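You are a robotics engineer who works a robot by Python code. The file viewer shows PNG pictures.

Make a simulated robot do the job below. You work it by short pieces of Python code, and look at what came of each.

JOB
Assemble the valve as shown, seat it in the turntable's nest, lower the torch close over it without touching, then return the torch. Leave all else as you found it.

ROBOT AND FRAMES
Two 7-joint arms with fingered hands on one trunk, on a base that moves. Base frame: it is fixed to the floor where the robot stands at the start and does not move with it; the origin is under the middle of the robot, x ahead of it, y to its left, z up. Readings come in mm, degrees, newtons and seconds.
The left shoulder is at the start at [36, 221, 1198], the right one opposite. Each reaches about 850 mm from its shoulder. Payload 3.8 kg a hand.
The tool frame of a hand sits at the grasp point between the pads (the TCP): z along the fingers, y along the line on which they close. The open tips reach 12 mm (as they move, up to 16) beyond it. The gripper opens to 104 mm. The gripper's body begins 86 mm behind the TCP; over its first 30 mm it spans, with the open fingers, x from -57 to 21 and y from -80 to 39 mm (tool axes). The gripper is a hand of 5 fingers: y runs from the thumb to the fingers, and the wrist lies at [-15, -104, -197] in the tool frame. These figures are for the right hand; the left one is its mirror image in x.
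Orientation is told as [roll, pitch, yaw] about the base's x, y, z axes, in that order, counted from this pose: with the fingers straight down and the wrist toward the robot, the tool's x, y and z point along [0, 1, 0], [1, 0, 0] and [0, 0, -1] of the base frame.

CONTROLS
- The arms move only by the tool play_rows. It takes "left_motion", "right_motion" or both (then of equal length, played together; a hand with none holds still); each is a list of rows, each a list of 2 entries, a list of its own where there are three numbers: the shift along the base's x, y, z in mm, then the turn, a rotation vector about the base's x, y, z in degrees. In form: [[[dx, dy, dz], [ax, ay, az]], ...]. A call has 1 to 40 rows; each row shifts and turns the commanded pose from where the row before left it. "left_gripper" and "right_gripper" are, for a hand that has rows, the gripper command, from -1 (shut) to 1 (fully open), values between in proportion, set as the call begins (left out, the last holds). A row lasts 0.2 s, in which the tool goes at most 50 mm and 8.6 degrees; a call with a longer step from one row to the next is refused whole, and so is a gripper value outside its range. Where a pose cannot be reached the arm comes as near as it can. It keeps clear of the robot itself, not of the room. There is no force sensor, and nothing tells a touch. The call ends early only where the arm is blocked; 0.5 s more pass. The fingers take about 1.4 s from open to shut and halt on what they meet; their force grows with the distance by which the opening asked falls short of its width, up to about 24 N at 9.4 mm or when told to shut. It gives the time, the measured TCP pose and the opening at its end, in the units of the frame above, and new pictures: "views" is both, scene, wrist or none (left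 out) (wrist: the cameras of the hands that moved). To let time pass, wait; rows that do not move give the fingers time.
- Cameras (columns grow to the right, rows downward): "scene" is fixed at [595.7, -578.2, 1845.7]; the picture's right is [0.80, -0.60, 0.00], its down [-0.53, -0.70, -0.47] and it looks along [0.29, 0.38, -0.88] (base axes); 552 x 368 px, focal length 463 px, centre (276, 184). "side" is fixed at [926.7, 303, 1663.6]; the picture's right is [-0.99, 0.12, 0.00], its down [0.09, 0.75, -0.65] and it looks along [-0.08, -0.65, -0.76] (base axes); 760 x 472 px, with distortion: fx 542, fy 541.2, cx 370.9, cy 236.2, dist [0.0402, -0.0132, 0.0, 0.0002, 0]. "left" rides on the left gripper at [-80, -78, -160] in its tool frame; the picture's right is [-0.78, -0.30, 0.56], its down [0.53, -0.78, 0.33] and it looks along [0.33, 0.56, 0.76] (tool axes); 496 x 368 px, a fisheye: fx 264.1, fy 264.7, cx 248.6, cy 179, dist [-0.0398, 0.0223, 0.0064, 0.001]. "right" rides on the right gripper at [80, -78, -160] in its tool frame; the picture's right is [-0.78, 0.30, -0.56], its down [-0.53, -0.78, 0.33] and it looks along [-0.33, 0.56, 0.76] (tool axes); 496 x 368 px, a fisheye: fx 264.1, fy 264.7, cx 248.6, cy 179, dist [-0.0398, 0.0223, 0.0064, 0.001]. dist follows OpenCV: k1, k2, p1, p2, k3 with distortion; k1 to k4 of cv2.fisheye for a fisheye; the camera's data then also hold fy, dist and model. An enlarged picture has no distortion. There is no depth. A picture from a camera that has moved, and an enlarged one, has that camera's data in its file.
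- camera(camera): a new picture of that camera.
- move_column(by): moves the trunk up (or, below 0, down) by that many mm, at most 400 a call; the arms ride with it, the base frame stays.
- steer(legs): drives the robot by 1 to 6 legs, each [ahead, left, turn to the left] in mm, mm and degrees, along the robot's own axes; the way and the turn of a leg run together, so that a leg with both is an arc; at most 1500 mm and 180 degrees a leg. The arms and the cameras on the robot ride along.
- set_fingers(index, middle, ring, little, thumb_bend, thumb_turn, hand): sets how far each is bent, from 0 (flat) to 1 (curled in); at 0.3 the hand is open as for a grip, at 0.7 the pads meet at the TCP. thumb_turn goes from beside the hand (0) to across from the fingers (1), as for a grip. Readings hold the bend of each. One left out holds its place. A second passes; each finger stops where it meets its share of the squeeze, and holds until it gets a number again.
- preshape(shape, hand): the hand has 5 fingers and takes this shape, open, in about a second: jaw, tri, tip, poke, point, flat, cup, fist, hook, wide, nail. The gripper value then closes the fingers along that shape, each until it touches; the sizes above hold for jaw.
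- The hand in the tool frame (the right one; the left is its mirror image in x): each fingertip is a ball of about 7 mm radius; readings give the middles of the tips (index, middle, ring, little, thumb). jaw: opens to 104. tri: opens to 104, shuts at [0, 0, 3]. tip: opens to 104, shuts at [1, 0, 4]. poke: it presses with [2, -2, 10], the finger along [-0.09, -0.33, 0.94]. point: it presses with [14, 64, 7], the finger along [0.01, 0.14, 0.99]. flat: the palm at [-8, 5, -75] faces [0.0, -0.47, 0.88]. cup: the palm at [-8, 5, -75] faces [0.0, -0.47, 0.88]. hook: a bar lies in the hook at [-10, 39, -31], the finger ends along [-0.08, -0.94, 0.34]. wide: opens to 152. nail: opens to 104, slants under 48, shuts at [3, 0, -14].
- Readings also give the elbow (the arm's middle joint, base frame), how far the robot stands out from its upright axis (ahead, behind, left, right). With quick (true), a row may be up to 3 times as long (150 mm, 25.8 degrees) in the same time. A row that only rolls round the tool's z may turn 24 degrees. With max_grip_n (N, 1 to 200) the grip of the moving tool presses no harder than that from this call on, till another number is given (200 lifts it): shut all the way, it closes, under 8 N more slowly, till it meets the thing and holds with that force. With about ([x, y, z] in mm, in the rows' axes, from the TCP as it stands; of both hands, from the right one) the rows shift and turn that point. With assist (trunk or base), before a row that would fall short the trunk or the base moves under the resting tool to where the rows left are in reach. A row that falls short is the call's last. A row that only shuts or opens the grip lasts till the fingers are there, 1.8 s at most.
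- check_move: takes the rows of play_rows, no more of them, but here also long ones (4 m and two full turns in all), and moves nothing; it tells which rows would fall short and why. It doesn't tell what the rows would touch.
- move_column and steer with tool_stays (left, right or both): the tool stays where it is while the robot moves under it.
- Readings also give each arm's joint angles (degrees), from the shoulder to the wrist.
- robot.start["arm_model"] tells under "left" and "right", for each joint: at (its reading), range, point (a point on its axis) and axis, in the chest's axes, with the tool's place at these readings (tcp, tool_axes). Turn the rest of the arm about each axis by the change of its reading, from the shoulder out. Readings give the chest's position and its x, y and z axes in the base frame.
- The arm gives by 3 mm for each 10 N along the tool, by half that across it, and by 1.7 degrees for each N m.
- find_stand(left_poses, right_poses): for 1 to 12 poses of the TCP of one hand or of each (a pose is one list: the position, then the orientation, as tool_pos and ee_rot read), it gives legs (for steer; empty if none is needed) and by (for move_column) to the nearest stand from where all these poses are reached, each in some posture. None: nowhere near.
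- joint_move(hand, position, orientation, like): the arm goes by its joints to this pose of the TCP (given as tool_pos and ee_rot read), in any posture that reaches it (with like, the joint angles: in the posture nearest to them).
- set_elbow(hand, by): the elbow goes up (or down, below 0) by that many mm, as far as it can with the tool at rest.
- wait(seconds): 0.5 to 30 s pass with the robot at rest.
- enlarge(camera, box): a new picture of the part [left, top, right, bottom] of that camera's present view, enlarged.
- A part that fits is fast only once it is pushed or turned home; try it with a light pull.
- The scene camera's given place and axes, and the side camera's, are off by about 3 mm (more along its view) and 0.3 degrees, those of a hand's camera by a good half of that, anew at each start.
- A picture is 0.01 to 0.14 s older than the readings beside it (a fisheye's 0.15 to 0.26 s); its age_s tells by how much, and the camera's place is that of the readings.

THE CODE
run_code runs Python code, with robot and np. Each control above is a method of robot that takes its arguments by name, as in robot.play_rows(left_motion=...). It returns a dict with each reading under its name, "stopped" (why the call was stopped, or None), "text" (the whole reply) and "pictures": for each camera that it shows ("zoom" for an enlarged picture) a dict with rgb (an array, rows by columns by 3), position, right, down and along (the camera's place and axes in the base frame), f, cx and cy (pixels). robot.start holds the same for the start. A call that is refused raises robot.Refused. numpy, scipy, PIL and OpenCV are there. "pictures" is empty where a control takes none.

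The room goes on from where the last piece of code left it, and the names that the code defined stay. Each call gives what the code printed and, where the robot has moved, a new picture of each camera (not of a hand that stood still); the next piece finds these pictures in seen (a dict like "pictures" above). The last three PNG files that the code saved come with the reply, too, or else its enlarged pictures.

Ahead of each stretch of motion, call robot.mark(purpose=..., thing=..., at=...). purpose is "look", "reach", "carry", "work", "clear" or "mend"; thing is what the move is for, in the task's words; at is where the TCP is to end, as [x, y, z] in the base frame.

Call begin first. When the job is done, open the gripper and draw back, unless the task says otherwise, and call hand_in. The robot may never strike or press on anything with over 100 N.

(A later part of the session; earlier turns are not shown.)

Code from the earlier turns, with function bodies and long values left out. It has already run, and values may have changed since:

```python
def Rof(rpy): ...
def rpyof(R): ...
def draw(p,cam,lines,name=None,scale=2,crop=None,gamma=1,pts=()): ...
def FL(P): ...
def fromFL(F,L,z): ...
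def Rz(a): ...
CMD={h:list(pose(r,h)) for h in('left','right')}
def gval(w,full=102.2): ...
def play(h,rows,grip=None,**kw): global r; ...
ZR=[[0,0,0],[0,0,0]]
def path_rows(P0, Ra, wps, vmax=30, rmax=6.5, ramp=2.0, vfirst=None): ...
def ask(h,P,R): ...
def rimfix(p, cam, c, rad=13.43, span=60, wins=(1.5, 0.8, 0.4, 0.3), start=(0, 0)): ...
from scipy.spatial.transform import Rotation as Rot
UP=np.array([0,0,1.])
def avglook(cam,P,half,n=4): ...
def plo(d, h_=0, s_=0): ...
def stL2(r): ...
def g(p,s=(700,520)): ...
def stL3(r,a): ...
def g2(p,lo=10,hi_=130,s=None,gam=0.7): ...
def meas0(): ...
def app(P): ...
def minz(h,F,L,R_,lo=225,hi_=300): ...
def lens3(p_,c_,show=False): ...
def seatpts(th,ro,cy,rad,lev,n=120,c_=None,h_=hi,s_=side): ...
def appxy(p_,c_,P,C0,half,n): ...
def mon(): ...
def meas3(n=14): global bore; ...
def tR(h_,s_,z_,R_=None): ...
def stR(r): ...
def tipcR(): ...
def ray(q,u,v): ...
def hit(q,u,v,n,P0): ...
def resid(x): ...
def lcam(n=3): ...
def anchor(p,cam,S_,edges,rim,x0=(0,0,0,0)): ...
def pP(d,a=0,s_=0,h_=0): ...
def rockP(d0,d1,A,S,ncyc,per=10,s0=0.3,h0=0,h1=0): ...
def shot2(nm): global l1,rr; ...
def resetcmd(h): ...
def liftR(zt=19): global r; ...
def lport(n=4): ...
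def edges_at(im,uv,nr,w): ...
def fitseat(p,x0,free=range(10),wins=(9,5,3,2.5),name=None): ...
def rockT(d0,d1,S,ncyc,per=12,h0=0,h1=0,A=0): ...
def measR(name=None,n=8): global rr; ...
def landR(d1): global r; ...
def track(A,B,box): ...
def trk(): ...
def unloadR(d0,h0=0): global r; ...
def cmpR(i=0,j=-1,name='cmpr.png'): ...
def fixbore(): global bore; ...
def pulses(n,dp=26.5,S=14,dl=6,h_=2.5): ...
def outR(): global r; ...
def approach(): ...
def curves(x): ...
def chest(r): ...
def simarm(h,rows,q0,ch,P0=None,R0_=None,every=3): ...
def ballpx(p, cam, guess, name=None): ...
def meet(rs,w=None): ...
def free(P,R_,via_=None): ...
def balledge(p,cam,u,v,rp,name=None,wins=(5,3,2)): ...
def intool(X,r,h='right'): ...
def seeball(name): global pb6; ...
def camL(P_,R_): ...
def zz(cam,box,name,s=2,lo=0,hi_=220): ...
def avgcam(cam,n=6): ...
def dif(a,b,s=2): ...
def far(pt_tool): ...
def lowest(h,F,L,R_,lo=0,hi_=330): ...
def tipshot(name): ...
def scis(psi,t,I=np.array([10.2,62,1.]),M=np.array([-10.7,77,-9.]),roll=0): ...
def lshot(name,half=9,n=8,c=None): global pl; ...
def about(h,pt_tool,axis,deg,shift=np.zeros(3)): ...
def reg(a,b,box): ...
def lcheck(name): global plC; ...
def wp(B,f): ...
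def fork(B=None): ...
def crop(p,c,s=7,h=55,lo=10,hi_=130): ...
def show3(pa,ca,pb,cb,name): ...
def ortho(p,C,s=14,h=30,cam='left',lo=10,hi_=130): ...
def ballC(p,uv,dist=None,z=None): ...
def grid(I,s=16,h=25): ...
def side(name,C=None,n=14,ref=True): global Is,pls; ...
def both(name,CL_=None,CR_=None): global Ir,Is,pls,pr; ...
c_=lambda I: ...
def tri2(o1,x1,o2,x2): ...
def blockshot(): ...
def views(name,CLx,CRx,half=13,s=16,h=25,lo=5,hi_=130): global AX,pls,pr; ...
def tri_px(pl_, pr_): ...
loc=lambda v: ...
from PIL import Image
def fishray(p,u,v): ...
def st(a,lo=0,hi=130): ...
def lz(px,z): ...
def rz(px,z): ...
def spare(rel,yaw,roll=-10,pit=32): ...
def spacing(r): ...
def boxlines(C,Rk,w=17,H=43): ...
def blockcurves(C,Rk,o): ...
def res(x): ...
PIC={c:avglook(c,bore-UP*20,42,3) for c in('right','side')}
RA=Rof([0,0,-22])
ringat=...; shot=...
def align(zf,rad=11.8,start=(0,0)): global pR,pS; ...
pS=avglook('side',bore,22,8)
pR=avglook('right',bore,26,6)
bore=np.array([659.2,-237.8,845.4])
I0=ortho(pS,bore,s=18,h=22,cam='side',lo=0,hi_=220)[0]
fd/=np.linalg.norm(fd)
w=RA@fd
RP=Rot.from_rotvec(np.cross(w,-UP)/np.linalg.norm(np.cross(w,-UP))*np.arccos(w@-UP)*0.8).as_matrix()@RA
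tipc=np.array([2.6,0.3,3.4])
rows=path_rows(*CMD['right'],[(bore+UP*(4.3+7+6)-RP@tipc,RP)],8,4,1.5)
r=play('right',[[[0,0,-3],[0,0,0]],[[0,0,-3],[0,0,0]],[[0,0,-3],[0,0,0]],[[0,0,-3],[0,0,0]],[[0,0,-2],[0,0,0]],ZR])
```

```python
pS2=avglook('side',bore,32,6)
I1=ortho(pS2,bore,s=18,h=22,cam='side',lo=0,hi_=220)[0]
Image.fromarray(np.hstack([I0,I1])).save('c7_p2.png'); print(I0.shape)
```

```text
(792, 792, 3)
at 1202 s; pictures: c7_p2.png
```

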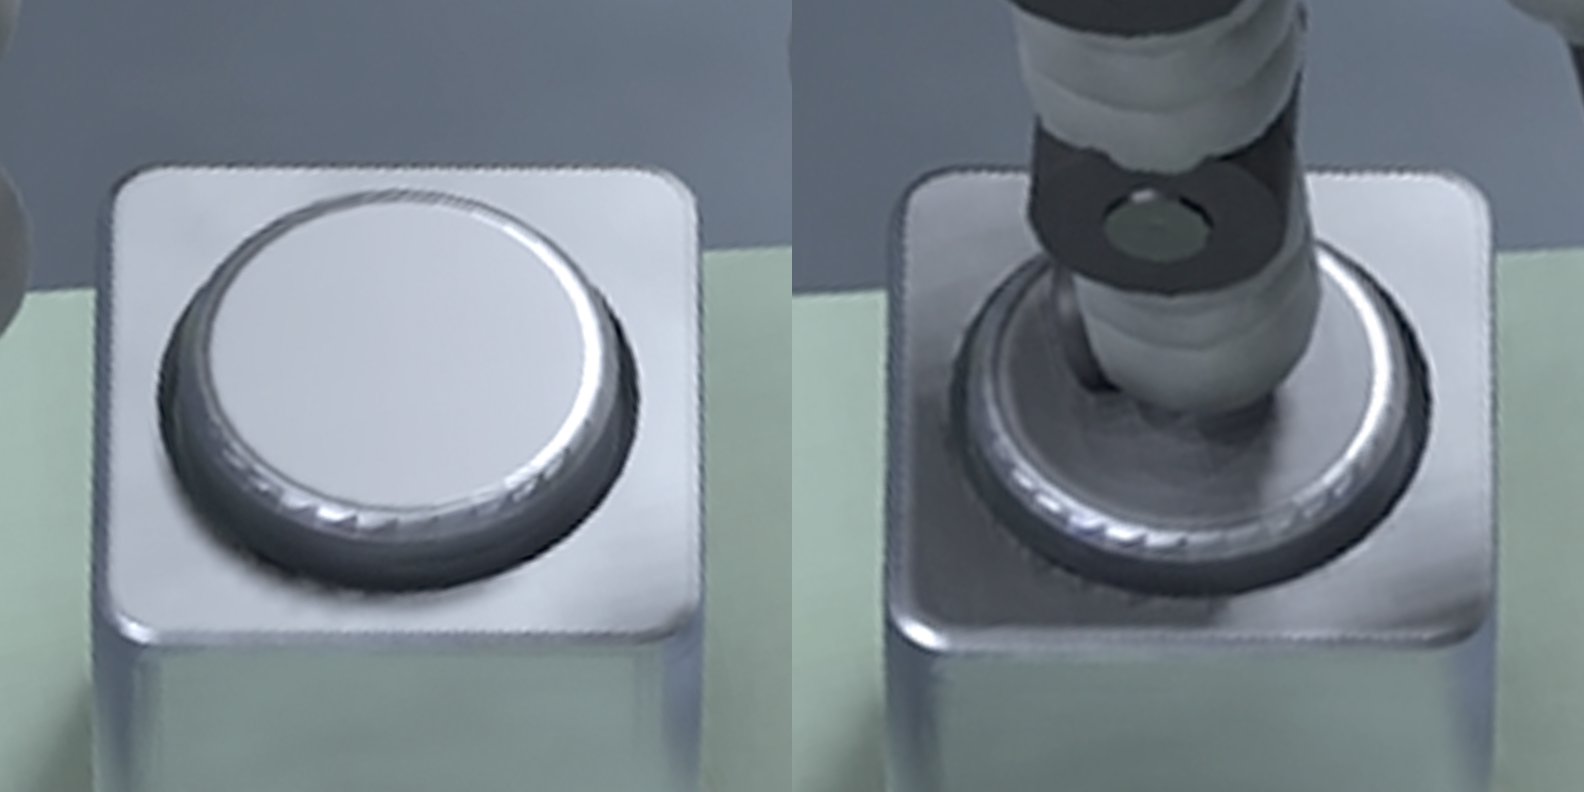

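```python
r=play('right',[[[0,0,-2.5],[0,0,0]],[[0,0,-2.5],[0,0,0]],[[0,0,-1.5],[0,0,0]],ZR])
pS3=avglook('side',bore,32,6)
I2=ortho(pS3,bore,s=18,h=22,cam='side',lo=0,hi_=220)[0]
Image.fromarray(np.hstack([I1,I2])).save('c7_p3.png')
```

```text
t 1202.8 stop None | cmd [ 657.05 -239.99  845.2 ] [  4.31 -15.42 -22.58] | read [ 657.6 -241.3  856.6] [4.7, -16.2, -22.6] gap 0.0
 tips [[2.6, -1.5, 3.6], [-9.4, -2.9, -47.2], [-25.8, -7.1, -56.2], [-37.0, -8.4, -61.3], [5.5, -2.4, -41.3]] q [-12.3, 37.4, -33.0, 115.7, -21.5, -45.4, 64.4]
at 1203 s; pictures: scene, side, c7_p3.png
```

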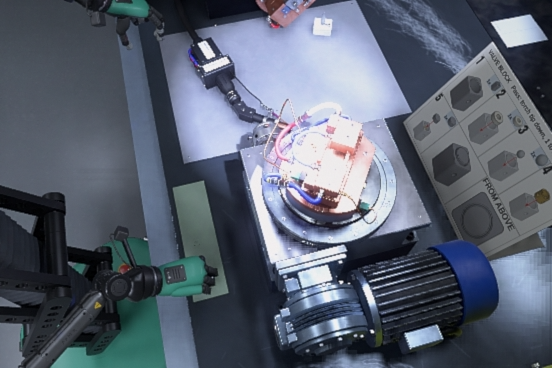

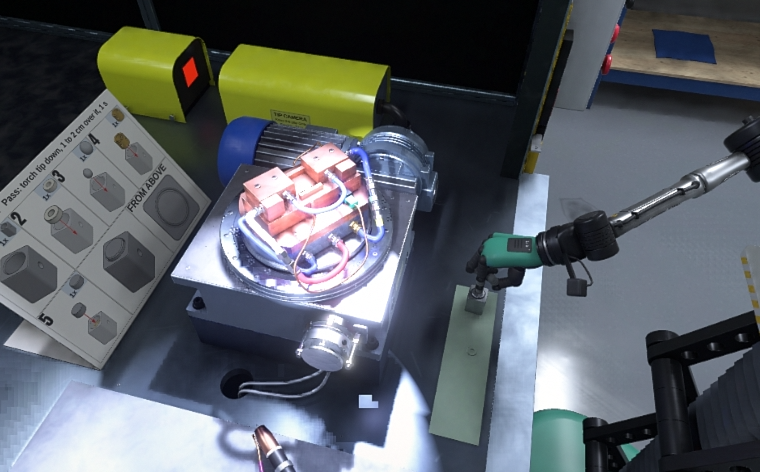

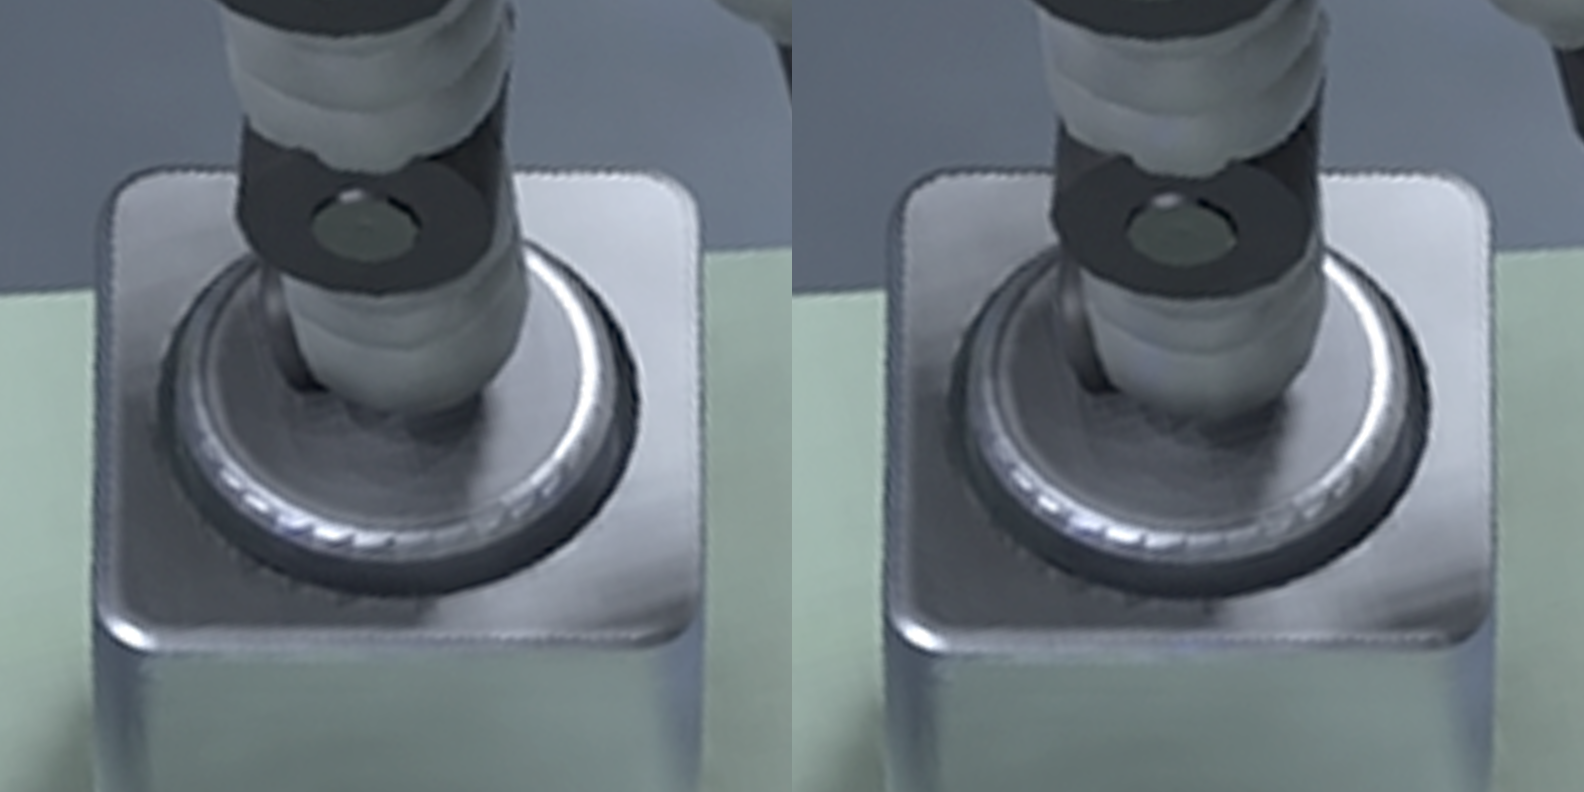

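```python
NC=np.array([953.2,-285.3,1107.7])
n1=np.array([np.cos(np.radians(32.2)),np.sin(np.radians(32.2)),0]); n2=np.array([np.cos(np.radians(-57.8)),np.sin(np.radians(-57.8)),0])
sq=lambda C,h: np.array([C+h*n1+h*n2,C+h*n1-h*n2,C-h*n1-h*n2,C-h*n1+h*n2,C+h*n1+h*n2])
ims=[]
for c in ('side','scene'):
    p_=avglook(c,NC+[0,0,10],85,4); PIC['n'+c]=p_
    ims.append(draw(p_,c,[sq(NC,20)],scale=760/p_['rgb'].shape[0],gamma=1.6)[:758])
Image.fromarray(np.hstack(ims)).save('c7_n1.png')
```

```text
at 1203 s; pictures: none, as the robot has not moved
```

View /workdir/runs/start0/c7_n1.png

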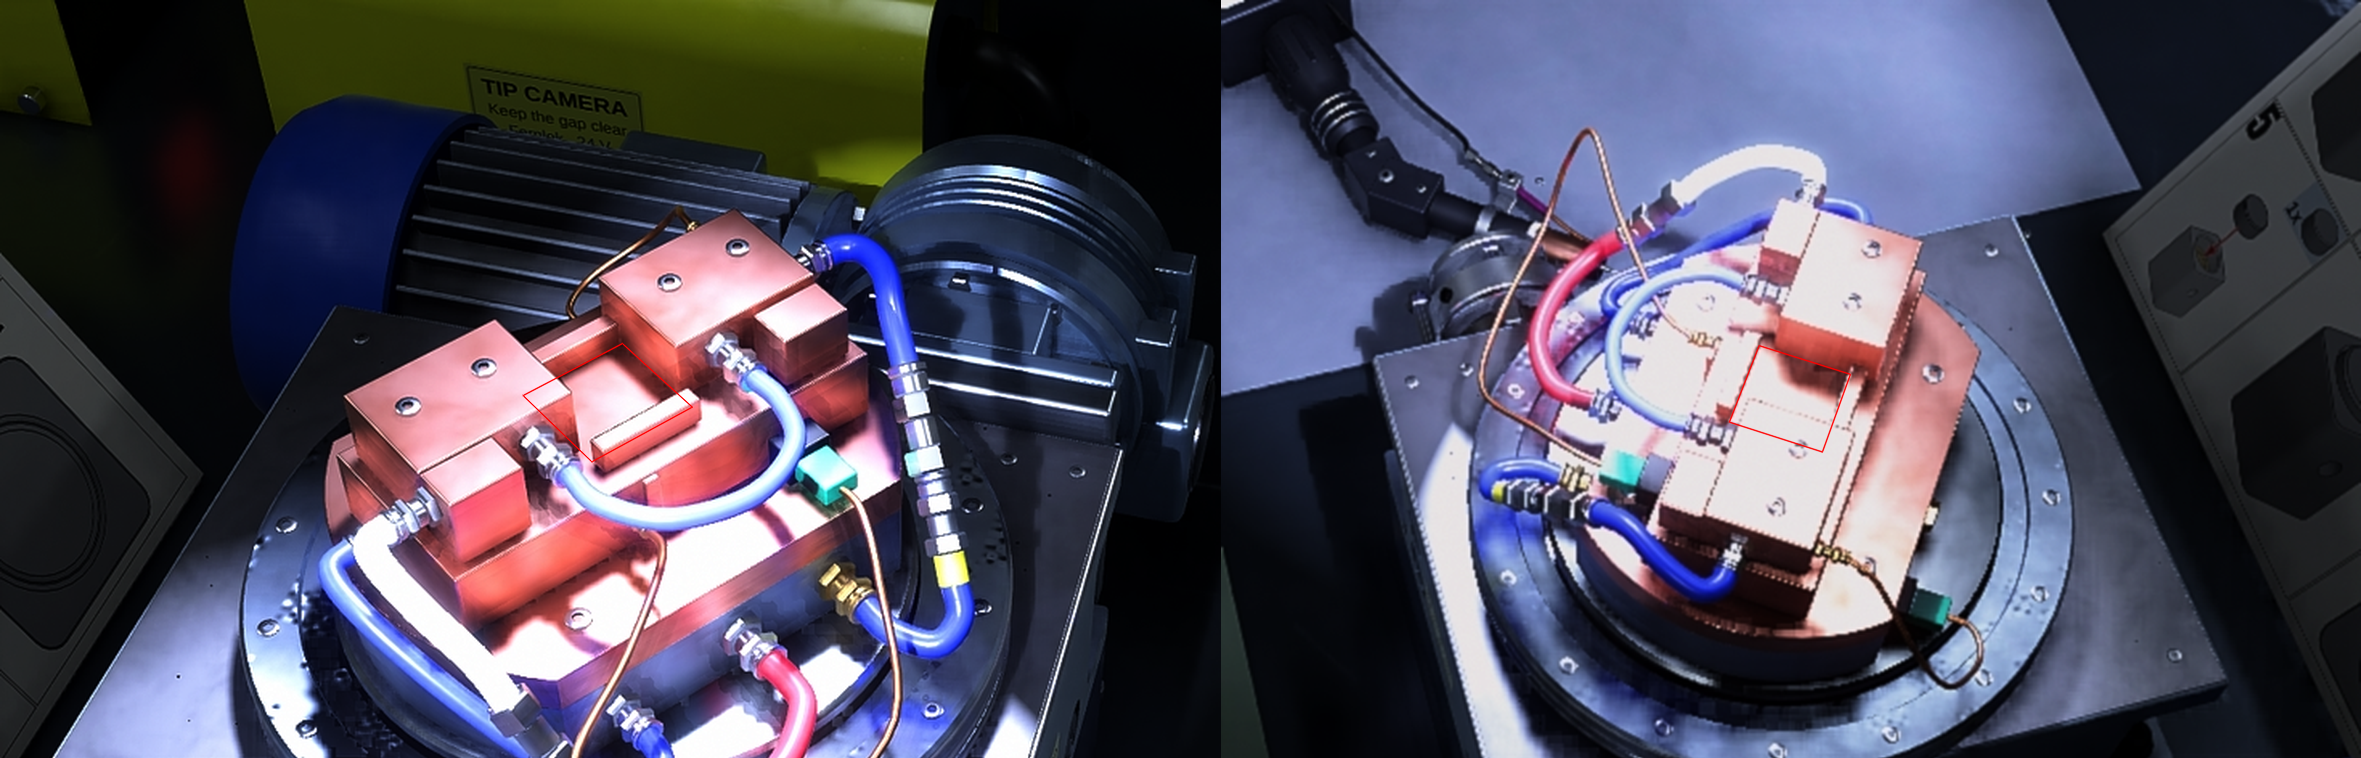

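```python
RN=Rof([0,0,-57.8]); RG=Rof([0,0,-26.5])
for z in (1141,1170,1200,1220):
    print(z,ask('right',[953.2,-285.3,z],RN))
ch=chest(r); qR=np.array(r['right_joint angles'])
Pg=np.array([659.2,-237.8,836.4])
rows=path_rows(Pg,RG,[(Pg+[0,0,60],RG),(fromFL(700,FL(Pg)[1],1100),Rof([0,0,-35])),(fromFL(830,70,1205),Rof([0,0,-50])),(np.array([953.2,-285.3,1200]),RN),(np.array([953.2,-285.3,1141]),RN)],vmax=35)
print(len(rows)); simarm('right',rows,qR,ch,Pg,RG,every=2)
print(FL(NC),FL(bore)); print(r['text'])
```

```text
1141 every row is in reach
1170 every row is in reach
1200 every row is in reach
1220 every row is in reach
21
0 [700.  26. 845.] elbow [ 347. -195. 1072.] wrist [ 595.   19. 1042.] err 0.0 marg 32 [ -0.  34. -37. 112.  -3. -66.  54.]
2 [700.  26. 906.] elbow [ 355. -204. 1078.] wrist [ 595.   20. 1103.] err 0.0 marg 22 [  1.  36. -34. 122.   1. -75.  52.]
4 [700.  26. 979.] elbow [ 376. -201. 1080.] wrist [ 595.   25. 1177.] err 0.0 marg 14 [  6.  35. -31. 130.   5. -89.  51.]
6 [ 700.   26. 1051.] elbow [ 414. -189. 1083.] wrist [ 595.   31. 1249.] err 0.0 marg 8 [  14.   32.  -29.  136.    9. -104.   51.]
8 [ 701.   26. 1110.] elbow [ 460. -176. 1098.] wrist [ 596.   37. 1308.] err 6.7 marg 0 [  25.   29.  -29.  137.   13. -115.   53.]
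10 [ 743.   41. 1166.] elbow [ 538. -192. 1183.] wrist [ 640.   63. 1364.] err 23.7 marg 0 [  52.   34.  -43.  126.   31. -115.   70.]
12 [ 811.   64. 1202.] elbow [ 583. -168. 1252.] wrist [ 711.   97. 1400.] err 1.5 marg 0 [  71.   30.  -55.  107.   38. -115.   77.]
14 [ 884.   81. 1205.] elbow [ 605. -126. 1280.] wrist [ 786.  120. 1402.] err 0.0 marg 7 [  79.   21.  -61.   85.   37. -108.   75.]
16 [ 968.   90. 1203.] elbow [ 619.  -56. 1315.] wrist [ 873.  135. 1400.] err 0.0 marg 20 [ 86.   8. -65.  53.  35. -95.  69.]
18 [ 991.   92. 1185.] elbow [ 618.  -23. 1322.] wrist [ 897.  141. 1382.] err 0.0 marg 24 [ 88.   1. -66.  39.  35. -89.  68.]
20 [ 991.   92. 1141.] elbow [ 617.  -28. 1300.] wrist [ 897.  141. 1338.] err 0.0 marg 25 [ 84.   2. -68.  41.  34. -86.  70.]
[ 990.73   91.86 1107.7 ] [700.3   25.97 845.4 ]
clock: 1202.8
left_tool_pos: [850.1, 290.7, 1009.8]
left_ee_rot: [0.1, -0.1, -7.9]
left_finger_gap: 59.5
left_shape: tri
left_bend: [0.47, 0.47, 0.95, 0.96, 0.47, 1.0]
left_fingertips: [[-8.3, 37.3, 3.9], [9.0, 36.6, 3.9], [25.2, -6.4, -55.2], [35.0, -8.8, -60.8], [-0.2, -36.8, 3.2]]
left_joint angles: [9.1, 108.9, -40.5, 126.6, 40.4, -34.2, 77.7]
left_elbow: [559.6, 504.9, 1401.4]
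right_tool_pos: [657.6, -241.3, 856.6]
right_ee_rot: [4.7, -16.2, -22.6]
right_finger_gap: 0.0
right_shape: poke
right_bend: [0.71, 0.93, 0.95, 0.96, 1.0, 1.0]
right_fingertips: [[2.6, -1.5, 3.6], [-9.4, -2.9, -47.2], [-25.8, -7.1, -56.2], [-37.0, -8.4, -61.3], [5.5, -2.4, -41.3]]
right_joint angles: [-12.3, 37.4, -33.0, 115.7, -21.5, -45.4, 64.4]
right_elbow: [198.2, -308.5, 1084.3]
right joints allow a turn about the tool's z of: [60.0, -60.0]
trunk travel left (down, up): [-394.0, 63.0]
robot x, y, heading: [355.4, 46.9, -21.4]
stands out: [439.0, 353.0, 575.0, 463.0]
chest position: [327.3, 55.2, 1324.2]
chest axes: [[0.9319, -0.3625, -0.0098], [0.3625, 0.932, -0.0001], [0.0092, -0.0035, 1.0]]
at 1203 s; pictures: scene, side
```

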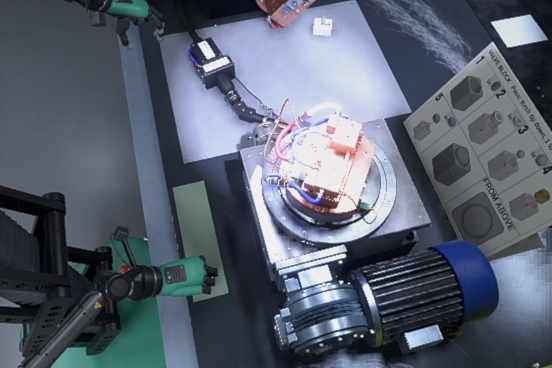

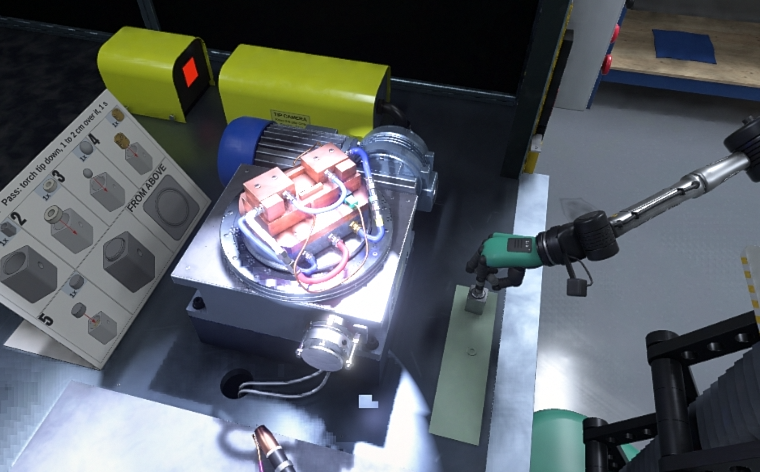

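```python
acc=[robot.enlarge(camera='side',box=[92,215,212,305])['pictures']['zoom'] for i in range(4)]
im=np.mean([x['rgb'] for x in acc],0).astype(np.uint8); print(im.shape)
g=np.clip((im.astype(float)-20)/(200-20),0,1)**0.8*255
Image.fromarray(g.astype(np.uint8)).resize((im.shape[1]*2,im.shape[0]*2),Image.LANCZOS).save('c7_card.png')
```

```text
(473, 760, 3)
at 1203 s; pictures: c7_card.png
```

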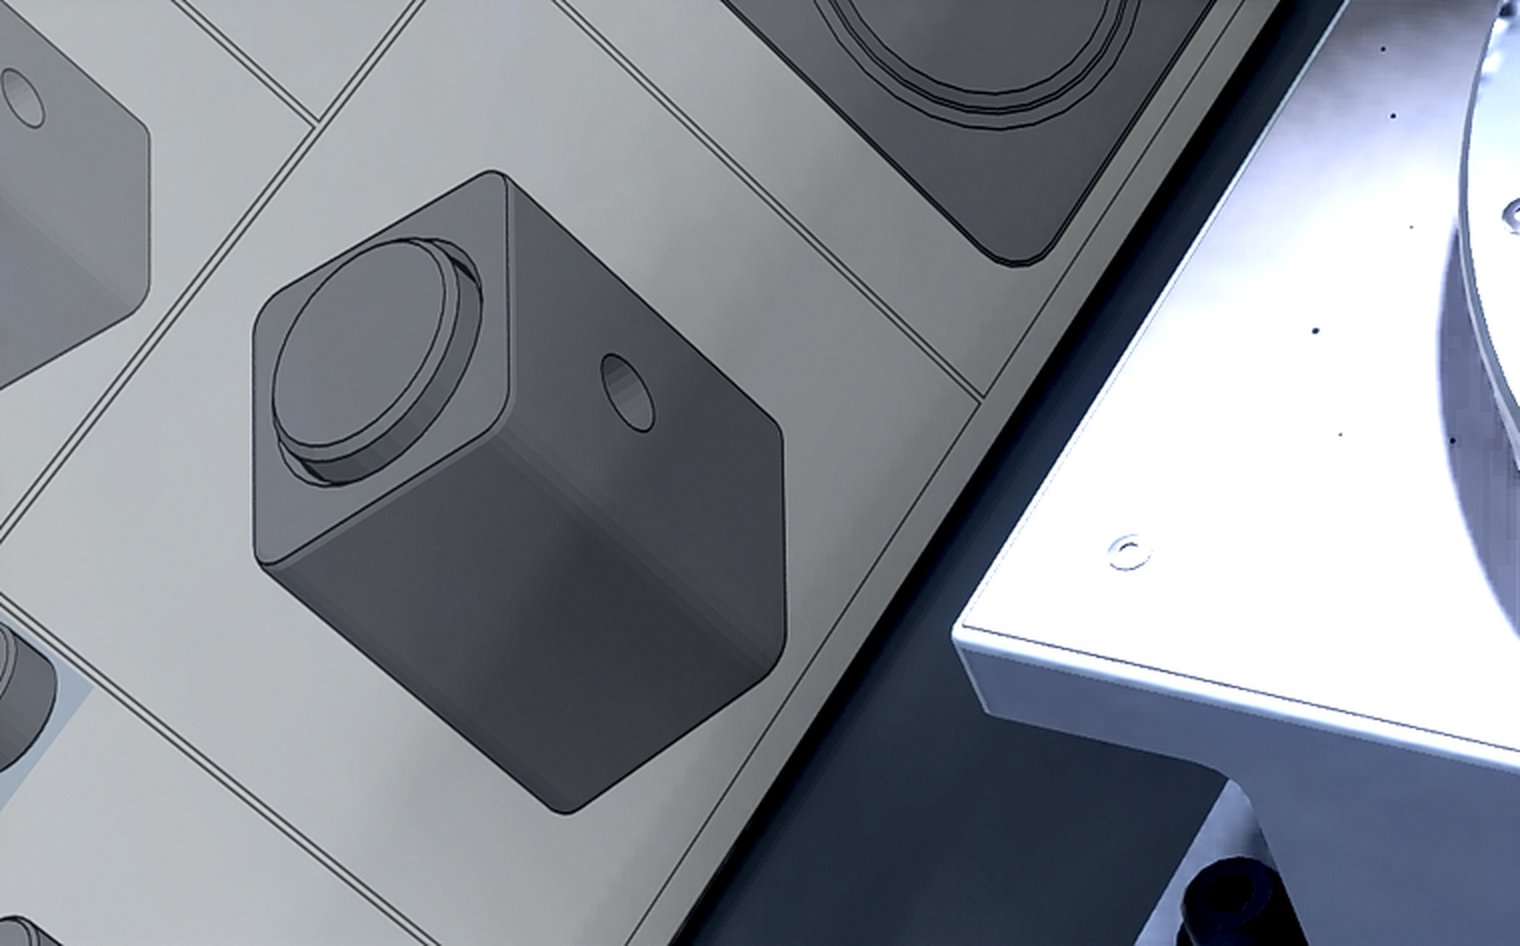

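```python
RD=Rof([0,0,18.5])
print(ask('right',bore+[0,0,30],RD), ask('right',bore+[0,0,0],RD))
robot.mark(purpose="reach",thing="steel cap, to try it with a light pull",at=[659,-238,875])
P0,R0_=CMD['right']
rows=path_rows(P0,R0_,[(P0+[0,0,22],R0_),(bore+[0,0,32],RD)],vmax=12,rmax=7)
print(len(rows))
r=play('right',rows)
r=robot.preshape(shape='nail',hand='right'); print(r['right_fingertips'],r['right_finger_gap'])
pS4=avglook('side',bore,32,6)
I3=ortho(pS4,bore,s=18,h=22,cam='side',lo=0,hi_=220)[0]
Image.fromarray(np.hstack([I0,I3])).save('c7_p4.png')
```

```text
every row is in reach every row is in reach
11
t 1205.3 stop None | cmd [ 659.2 -237.8  877.4] [-0.   0.  18.5] | read [ 659.2 -239.   877.4] [-0.1, 0.0, 18.6] gap 0.0
 tips [[1.8, 2.1, 3.4], [-9.4, -2.9, -47.2], [-25.8, -7.1, -56.2], [-36.9, -8.3, -61.7], [5.5, -2.4, -41.3]] q [18.8, 56.6, -52.2, 113.2, 41.0, -42.3, 12.0]
[[0.0, 55.3, 4.4], [-9.4, -2.9, -47.2], [-25.8, -7.1, -56.2], [-35.9, -8.6, -61.3], [1.4, -56.8, 2.0]] 95.7
at 1206 s; pictures: scene, right, side, c7_p4.png
```

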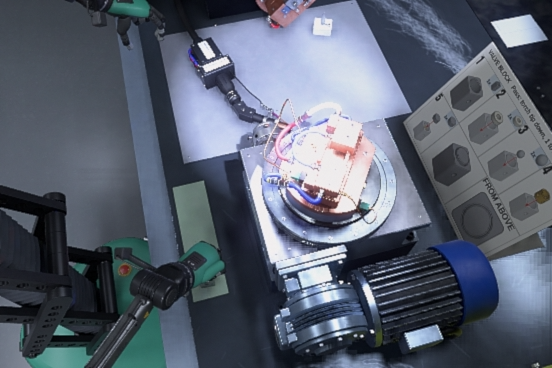

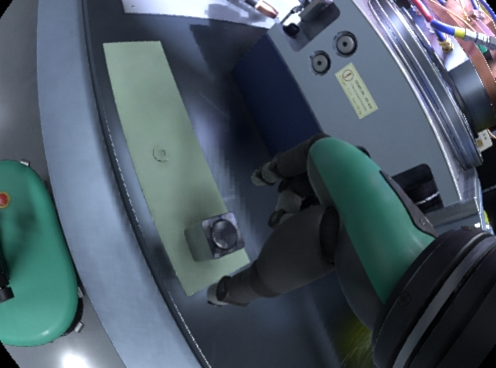

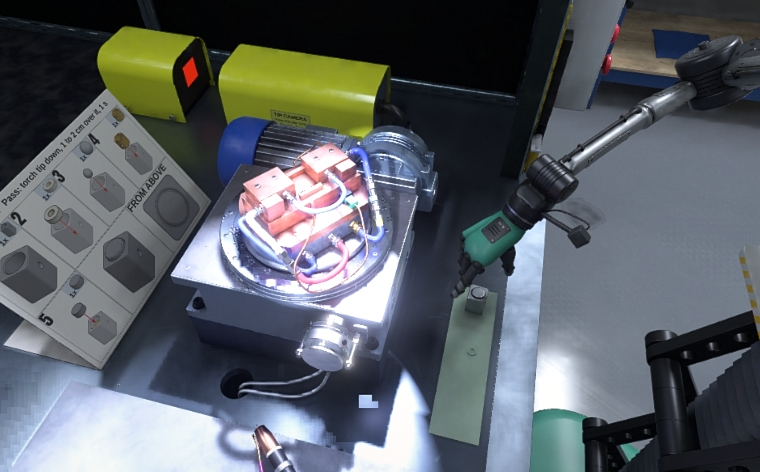

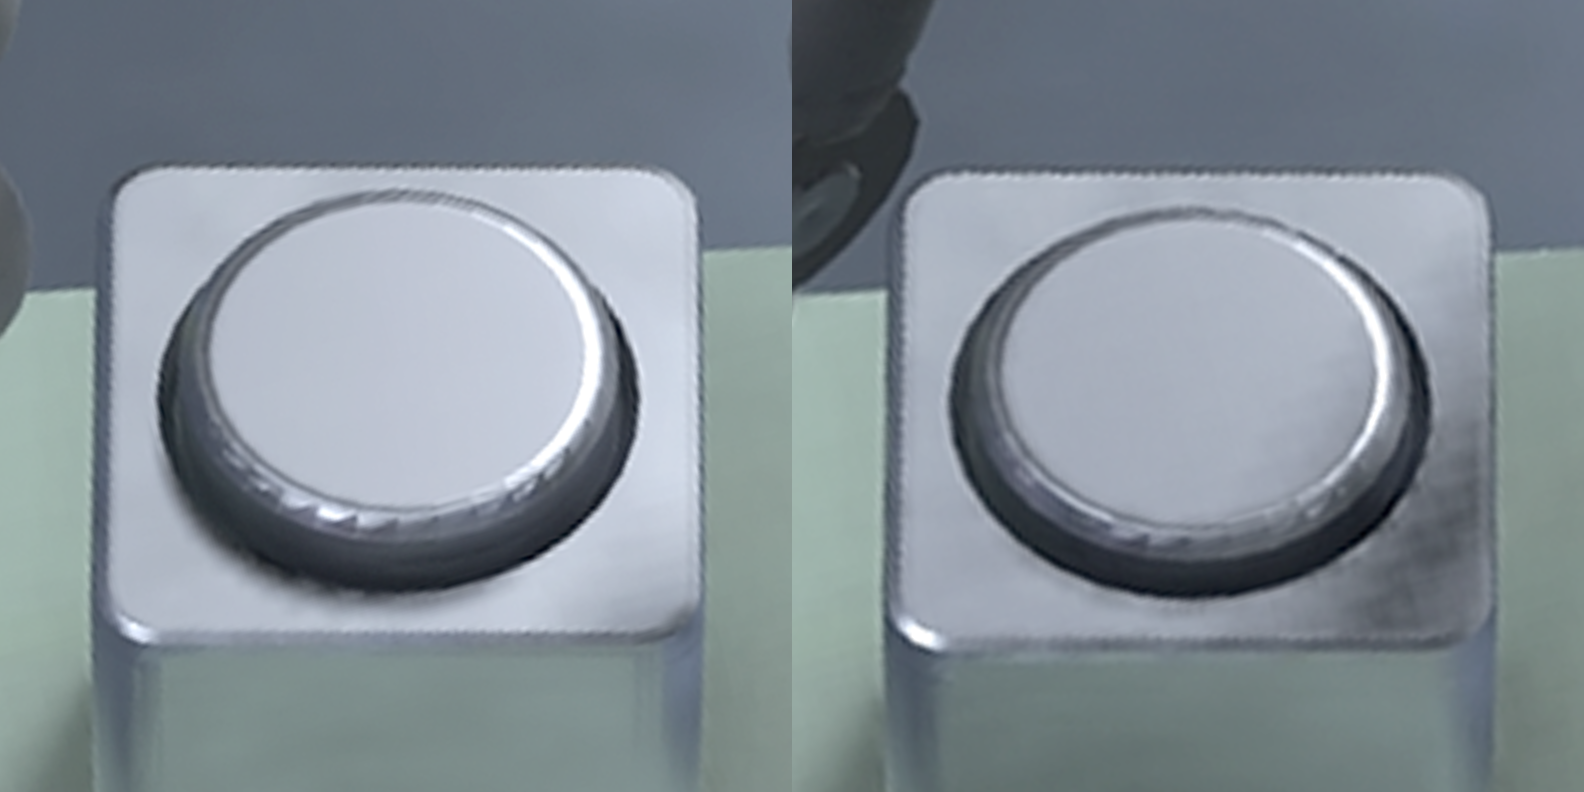

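```python
rows=path_rows(CMD['right'][0],RD,[(bore+[0,0,15],RD)],vmax=6)
r=play('right',rows,grip=gval(34,104))
shot('c7_q1.png',bore+[0,0,10],40,boxlines(bore,Rz(-26.5))[:2],tips=(0,4))
```

```text
t 1207.8 stop None | cmd [ 659.2 -237.8  860.4] [-0.   0.  18.5] | read [ 659.7 -237.5  859.7] [0.1, 0.0, 18.4] gap 37.0
 tips [[1.4, 21.4, -14.4], [-9.3, -4.2, -48.0], [-24.8, -7.3, -56.0], [-35.9, -8.0, -63.0], [0.6, -24.9, -15.2]] q [18.2, 55.0, -52.9, 110.4, 40.0, -40.6, 11.3]
at 1208 s; pictures: scene, right, side, c7_q1.png
```

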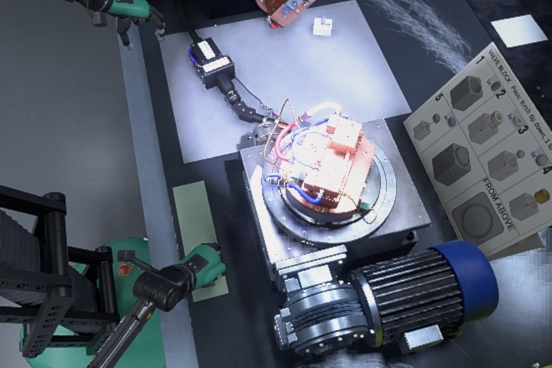

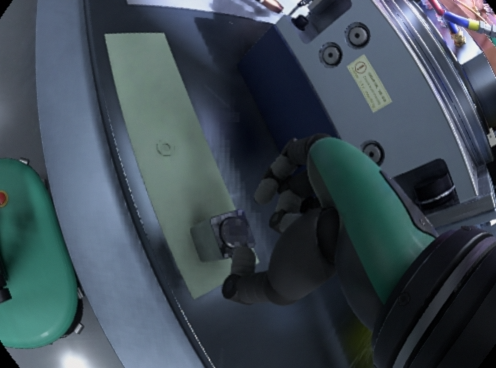

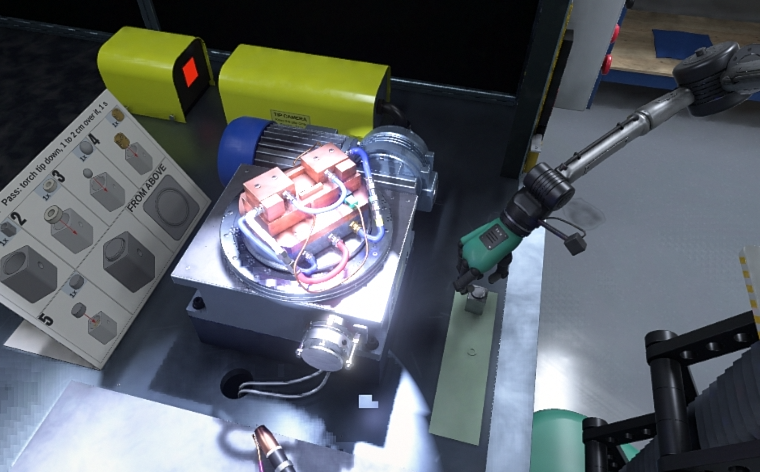

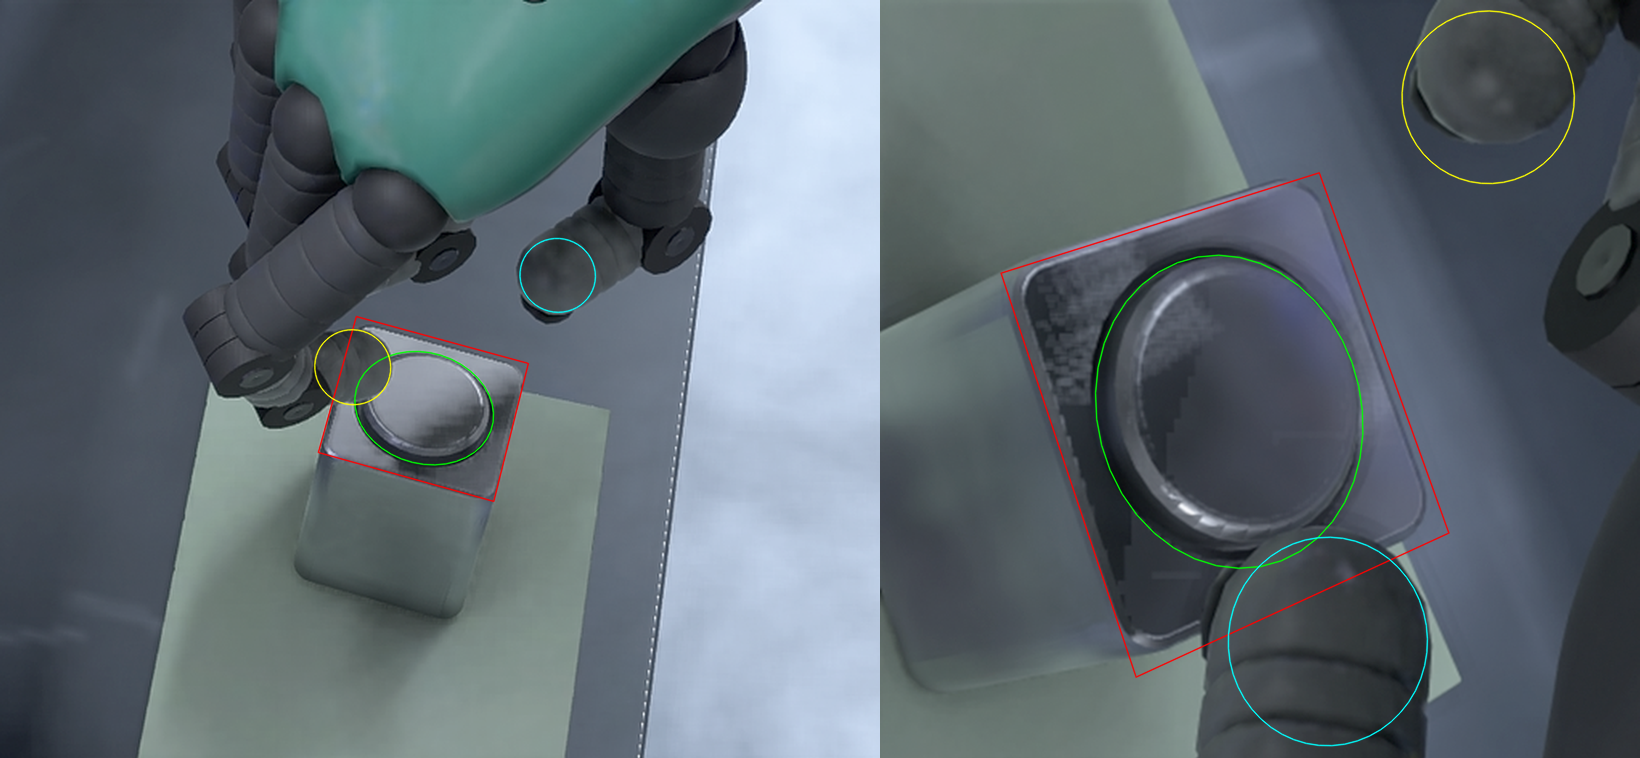

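```python
Pn=bore+RD@np.array([-1.3,1.2,0])+[0,0,-3.0]
rows=path_rows(CMD['right'][0],RD,[(Pn,RD)],vmax=6)
r=play('right',rows,grip=gval(27,104))
shot('c7_q2.png',bore+[0,0,6],28,[],tips=())
```

```text
t 1209.3 stop None | cmd [ 660.75 -238.65  842.4 ] [-0.   0.  18.5] | read [ 659.5 -239.2  840.5] [0.1, 0.1, 18.4] gap 26.3
 tips [[2.5, 20.6, -12.5], [-9.2, -3.8, -47.4], [-25.2, -6.7, -55.5], [-36.0, -8.4, -61.7], [1.7, -22.3, -15.7]] q [17.6, 53.5, -53.7, 107.3, 39.4, -38.5, 10.1]
at 1209 s; pictures: scene, right, side, c7_q2.png
```

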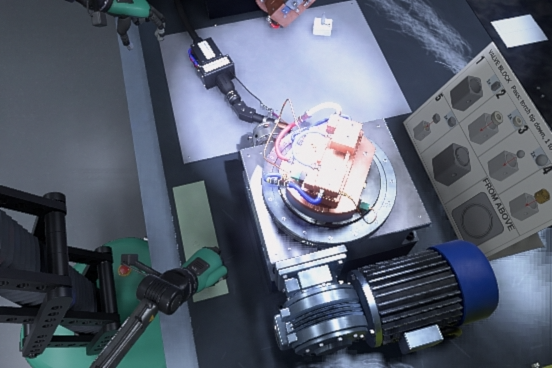

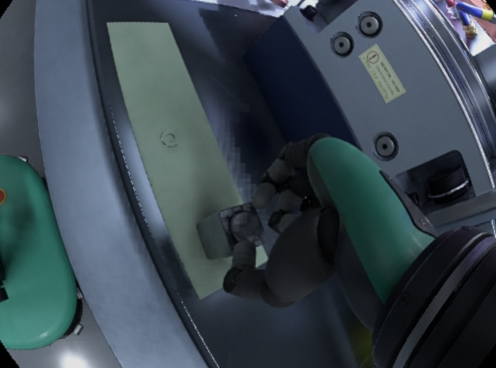

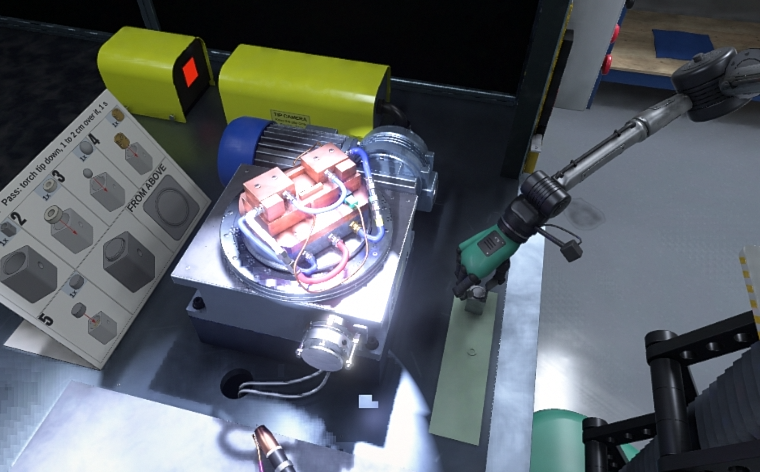

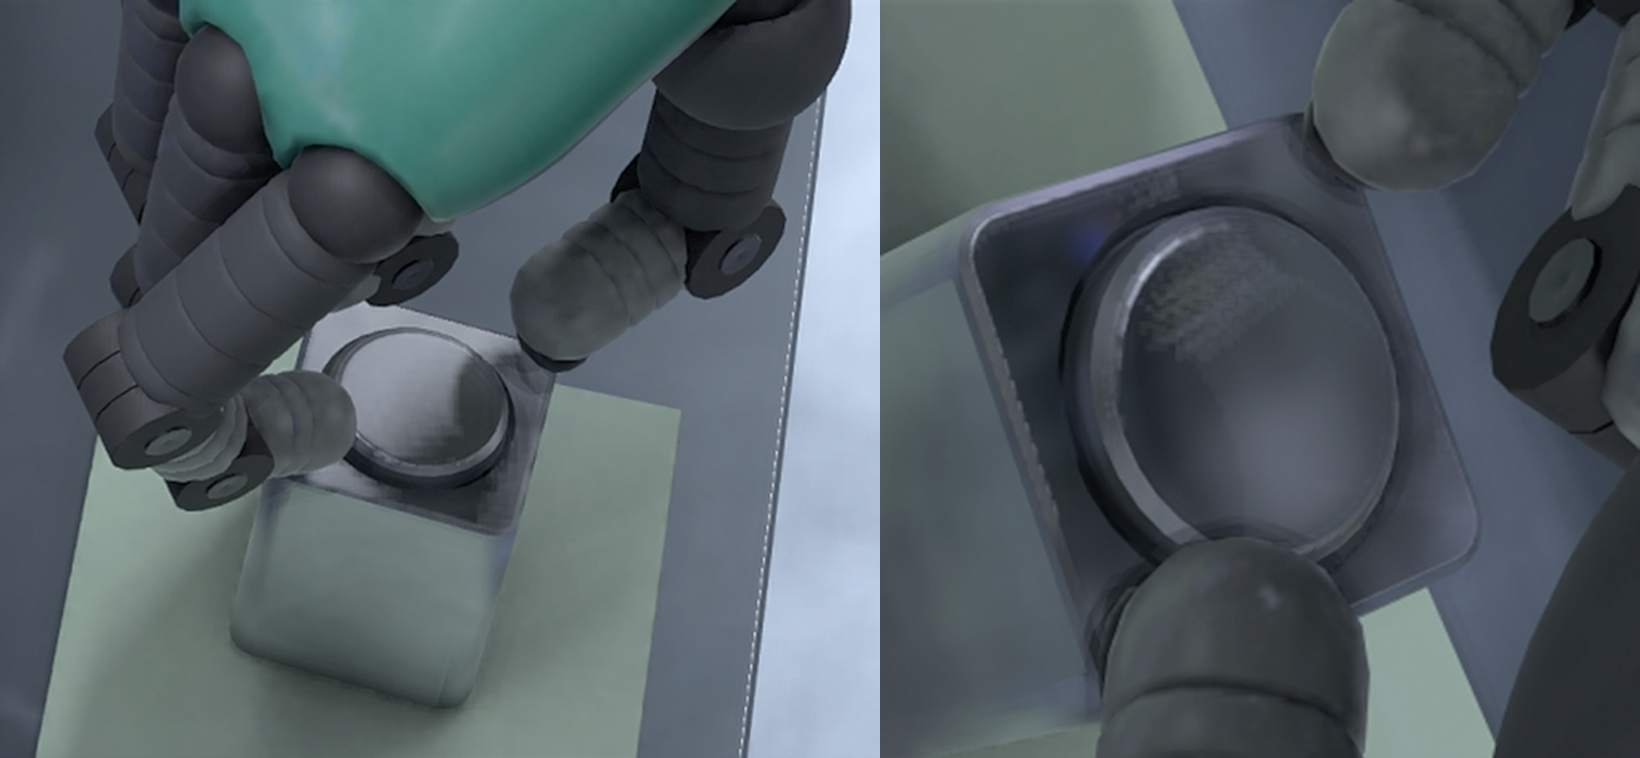

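```python
robot.mark(purpose="work",thing="light pull on the steel cap",at=[661,-239,846])
r=play('right',[[[0,0,-1.5],[0,0,0]],[[0,0,-1.2],[0,0,0]]])
r=play('right',[ZR,ZR,ZR],grip=gval(12,104))
shot('c7_q3.png',bore+[0,0,6],28,[],tips=())
```

```text
t 1209.9 stop None | cmd [ 660.75 -238.65  839.7 ] [-0.   0.  18.5] | read [ 660.9 -238.9  839.3] [0.1, 0.1, 18.4] gap 26.3
 tips [[2.5, 20.6, -12.5], [-9.2, -3.8, -47.4], [-25.2, -6.7, -55.5], [-36.0, -8.4, -61.7], [1.7, -22.3, -15.7]] q [17.6, 53.2, -53.8, 106.9, 39.3, -38.2, 10.0]
t 1211.4 stop None | cmd [ 660.75 -238.65  839.7 ] [-0.   0.  18.5] | read [ 661.5 -236.6  840.3] [0.0, 0.0, 18.4] gap 10.2
 tips [[4.3, 9.1, -16.2], [-9.2, -3.6, -52.6], [-25.2, -7.7, -59.7], [-36.8, -6.6, -66.0], [3.3, -10.2, -16.9]] q [17.7, 53.1, -53.8, 106.9, 39.3, -38.3, 10.1]
at 1212 s; pictures: scene, right, side, c7_q3.png
```

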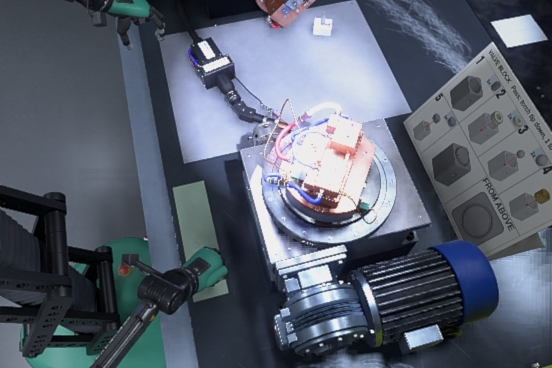

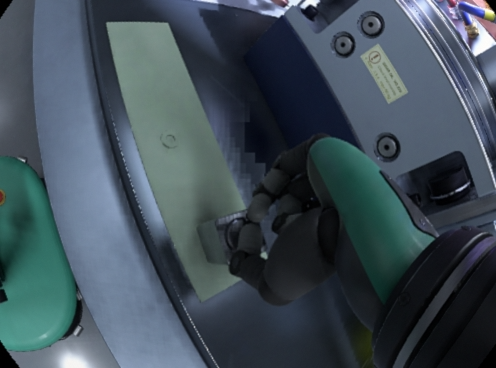

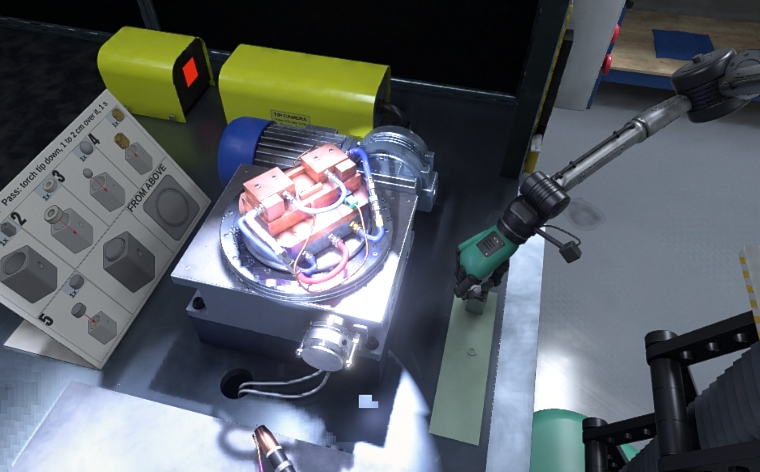

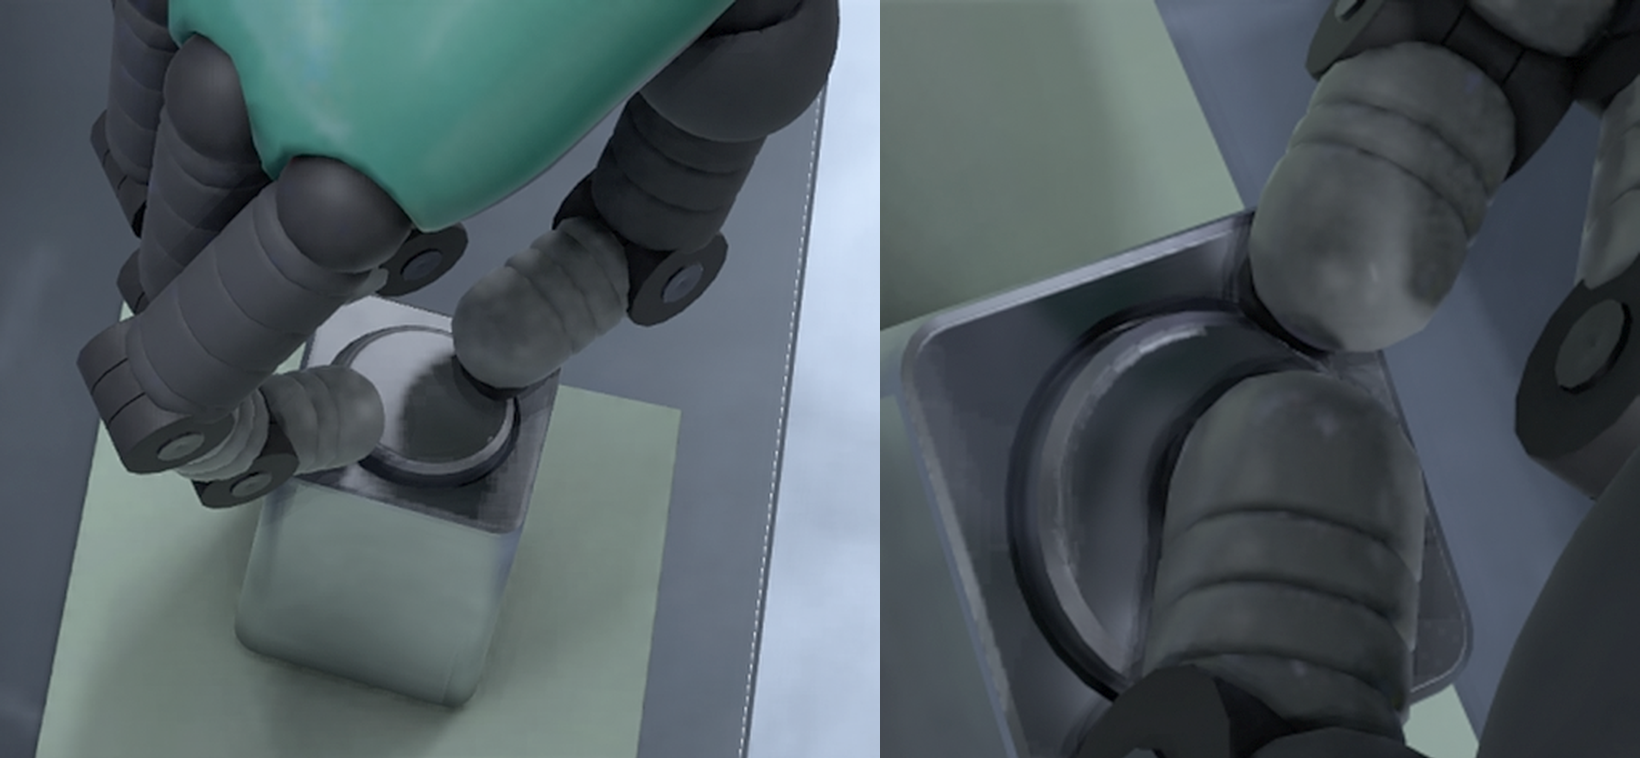

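```python
r=play('right',[ZR,ZR],grip=gval(28,104))
r=play('right',[[(RD@np.array([-1.0,0,0])+[0,0,-2]).tolist(),[0,0,0]],[[0,0,-2],[0,0,0]]])
shot('c7_q4.png',bore+[0,0,6],28,[],tips=())
```

```text
t 1212.3 stop None | cmd [ 660.75 -238.65  839.7 ] [-0.   0.  18.5] | read [ 659.7 -238.6  839.2] [0.2, 0.1, 18.4] gap 28.8
 tips [[2.2, 21.8, -14.1], [-9.0, -3.4, -47.7], [-25.7, -6.6, -54.4], [-35.7, -8.1, -62.1], [1.9, -21.8, -14.9]] q [17.5, 53.2, -53.9, 106.8, 39.2, -38.2, 10.0]
t 1213.2 stop None | cmd [ 661.07 -239.6   835.7 ] [-0.   0.  18.5] | read [ 661.6 -239.4  836.6] [0.1, -0.1, 18.3] gap 28.4
 tips [[2.0, 21.1, -13.2], [-9.0, -3.4, -47.7], [-25.7, -6.6, -54.4], [-35.7, -8.1, -62.1], [1.9, -21.8, -14.9]] q [17.7, 52.9, -54.0, 106.1, 39.4, -37.7, 9.6]
at 1213 s; pictures: scene, right, side, c7_q4.png
```

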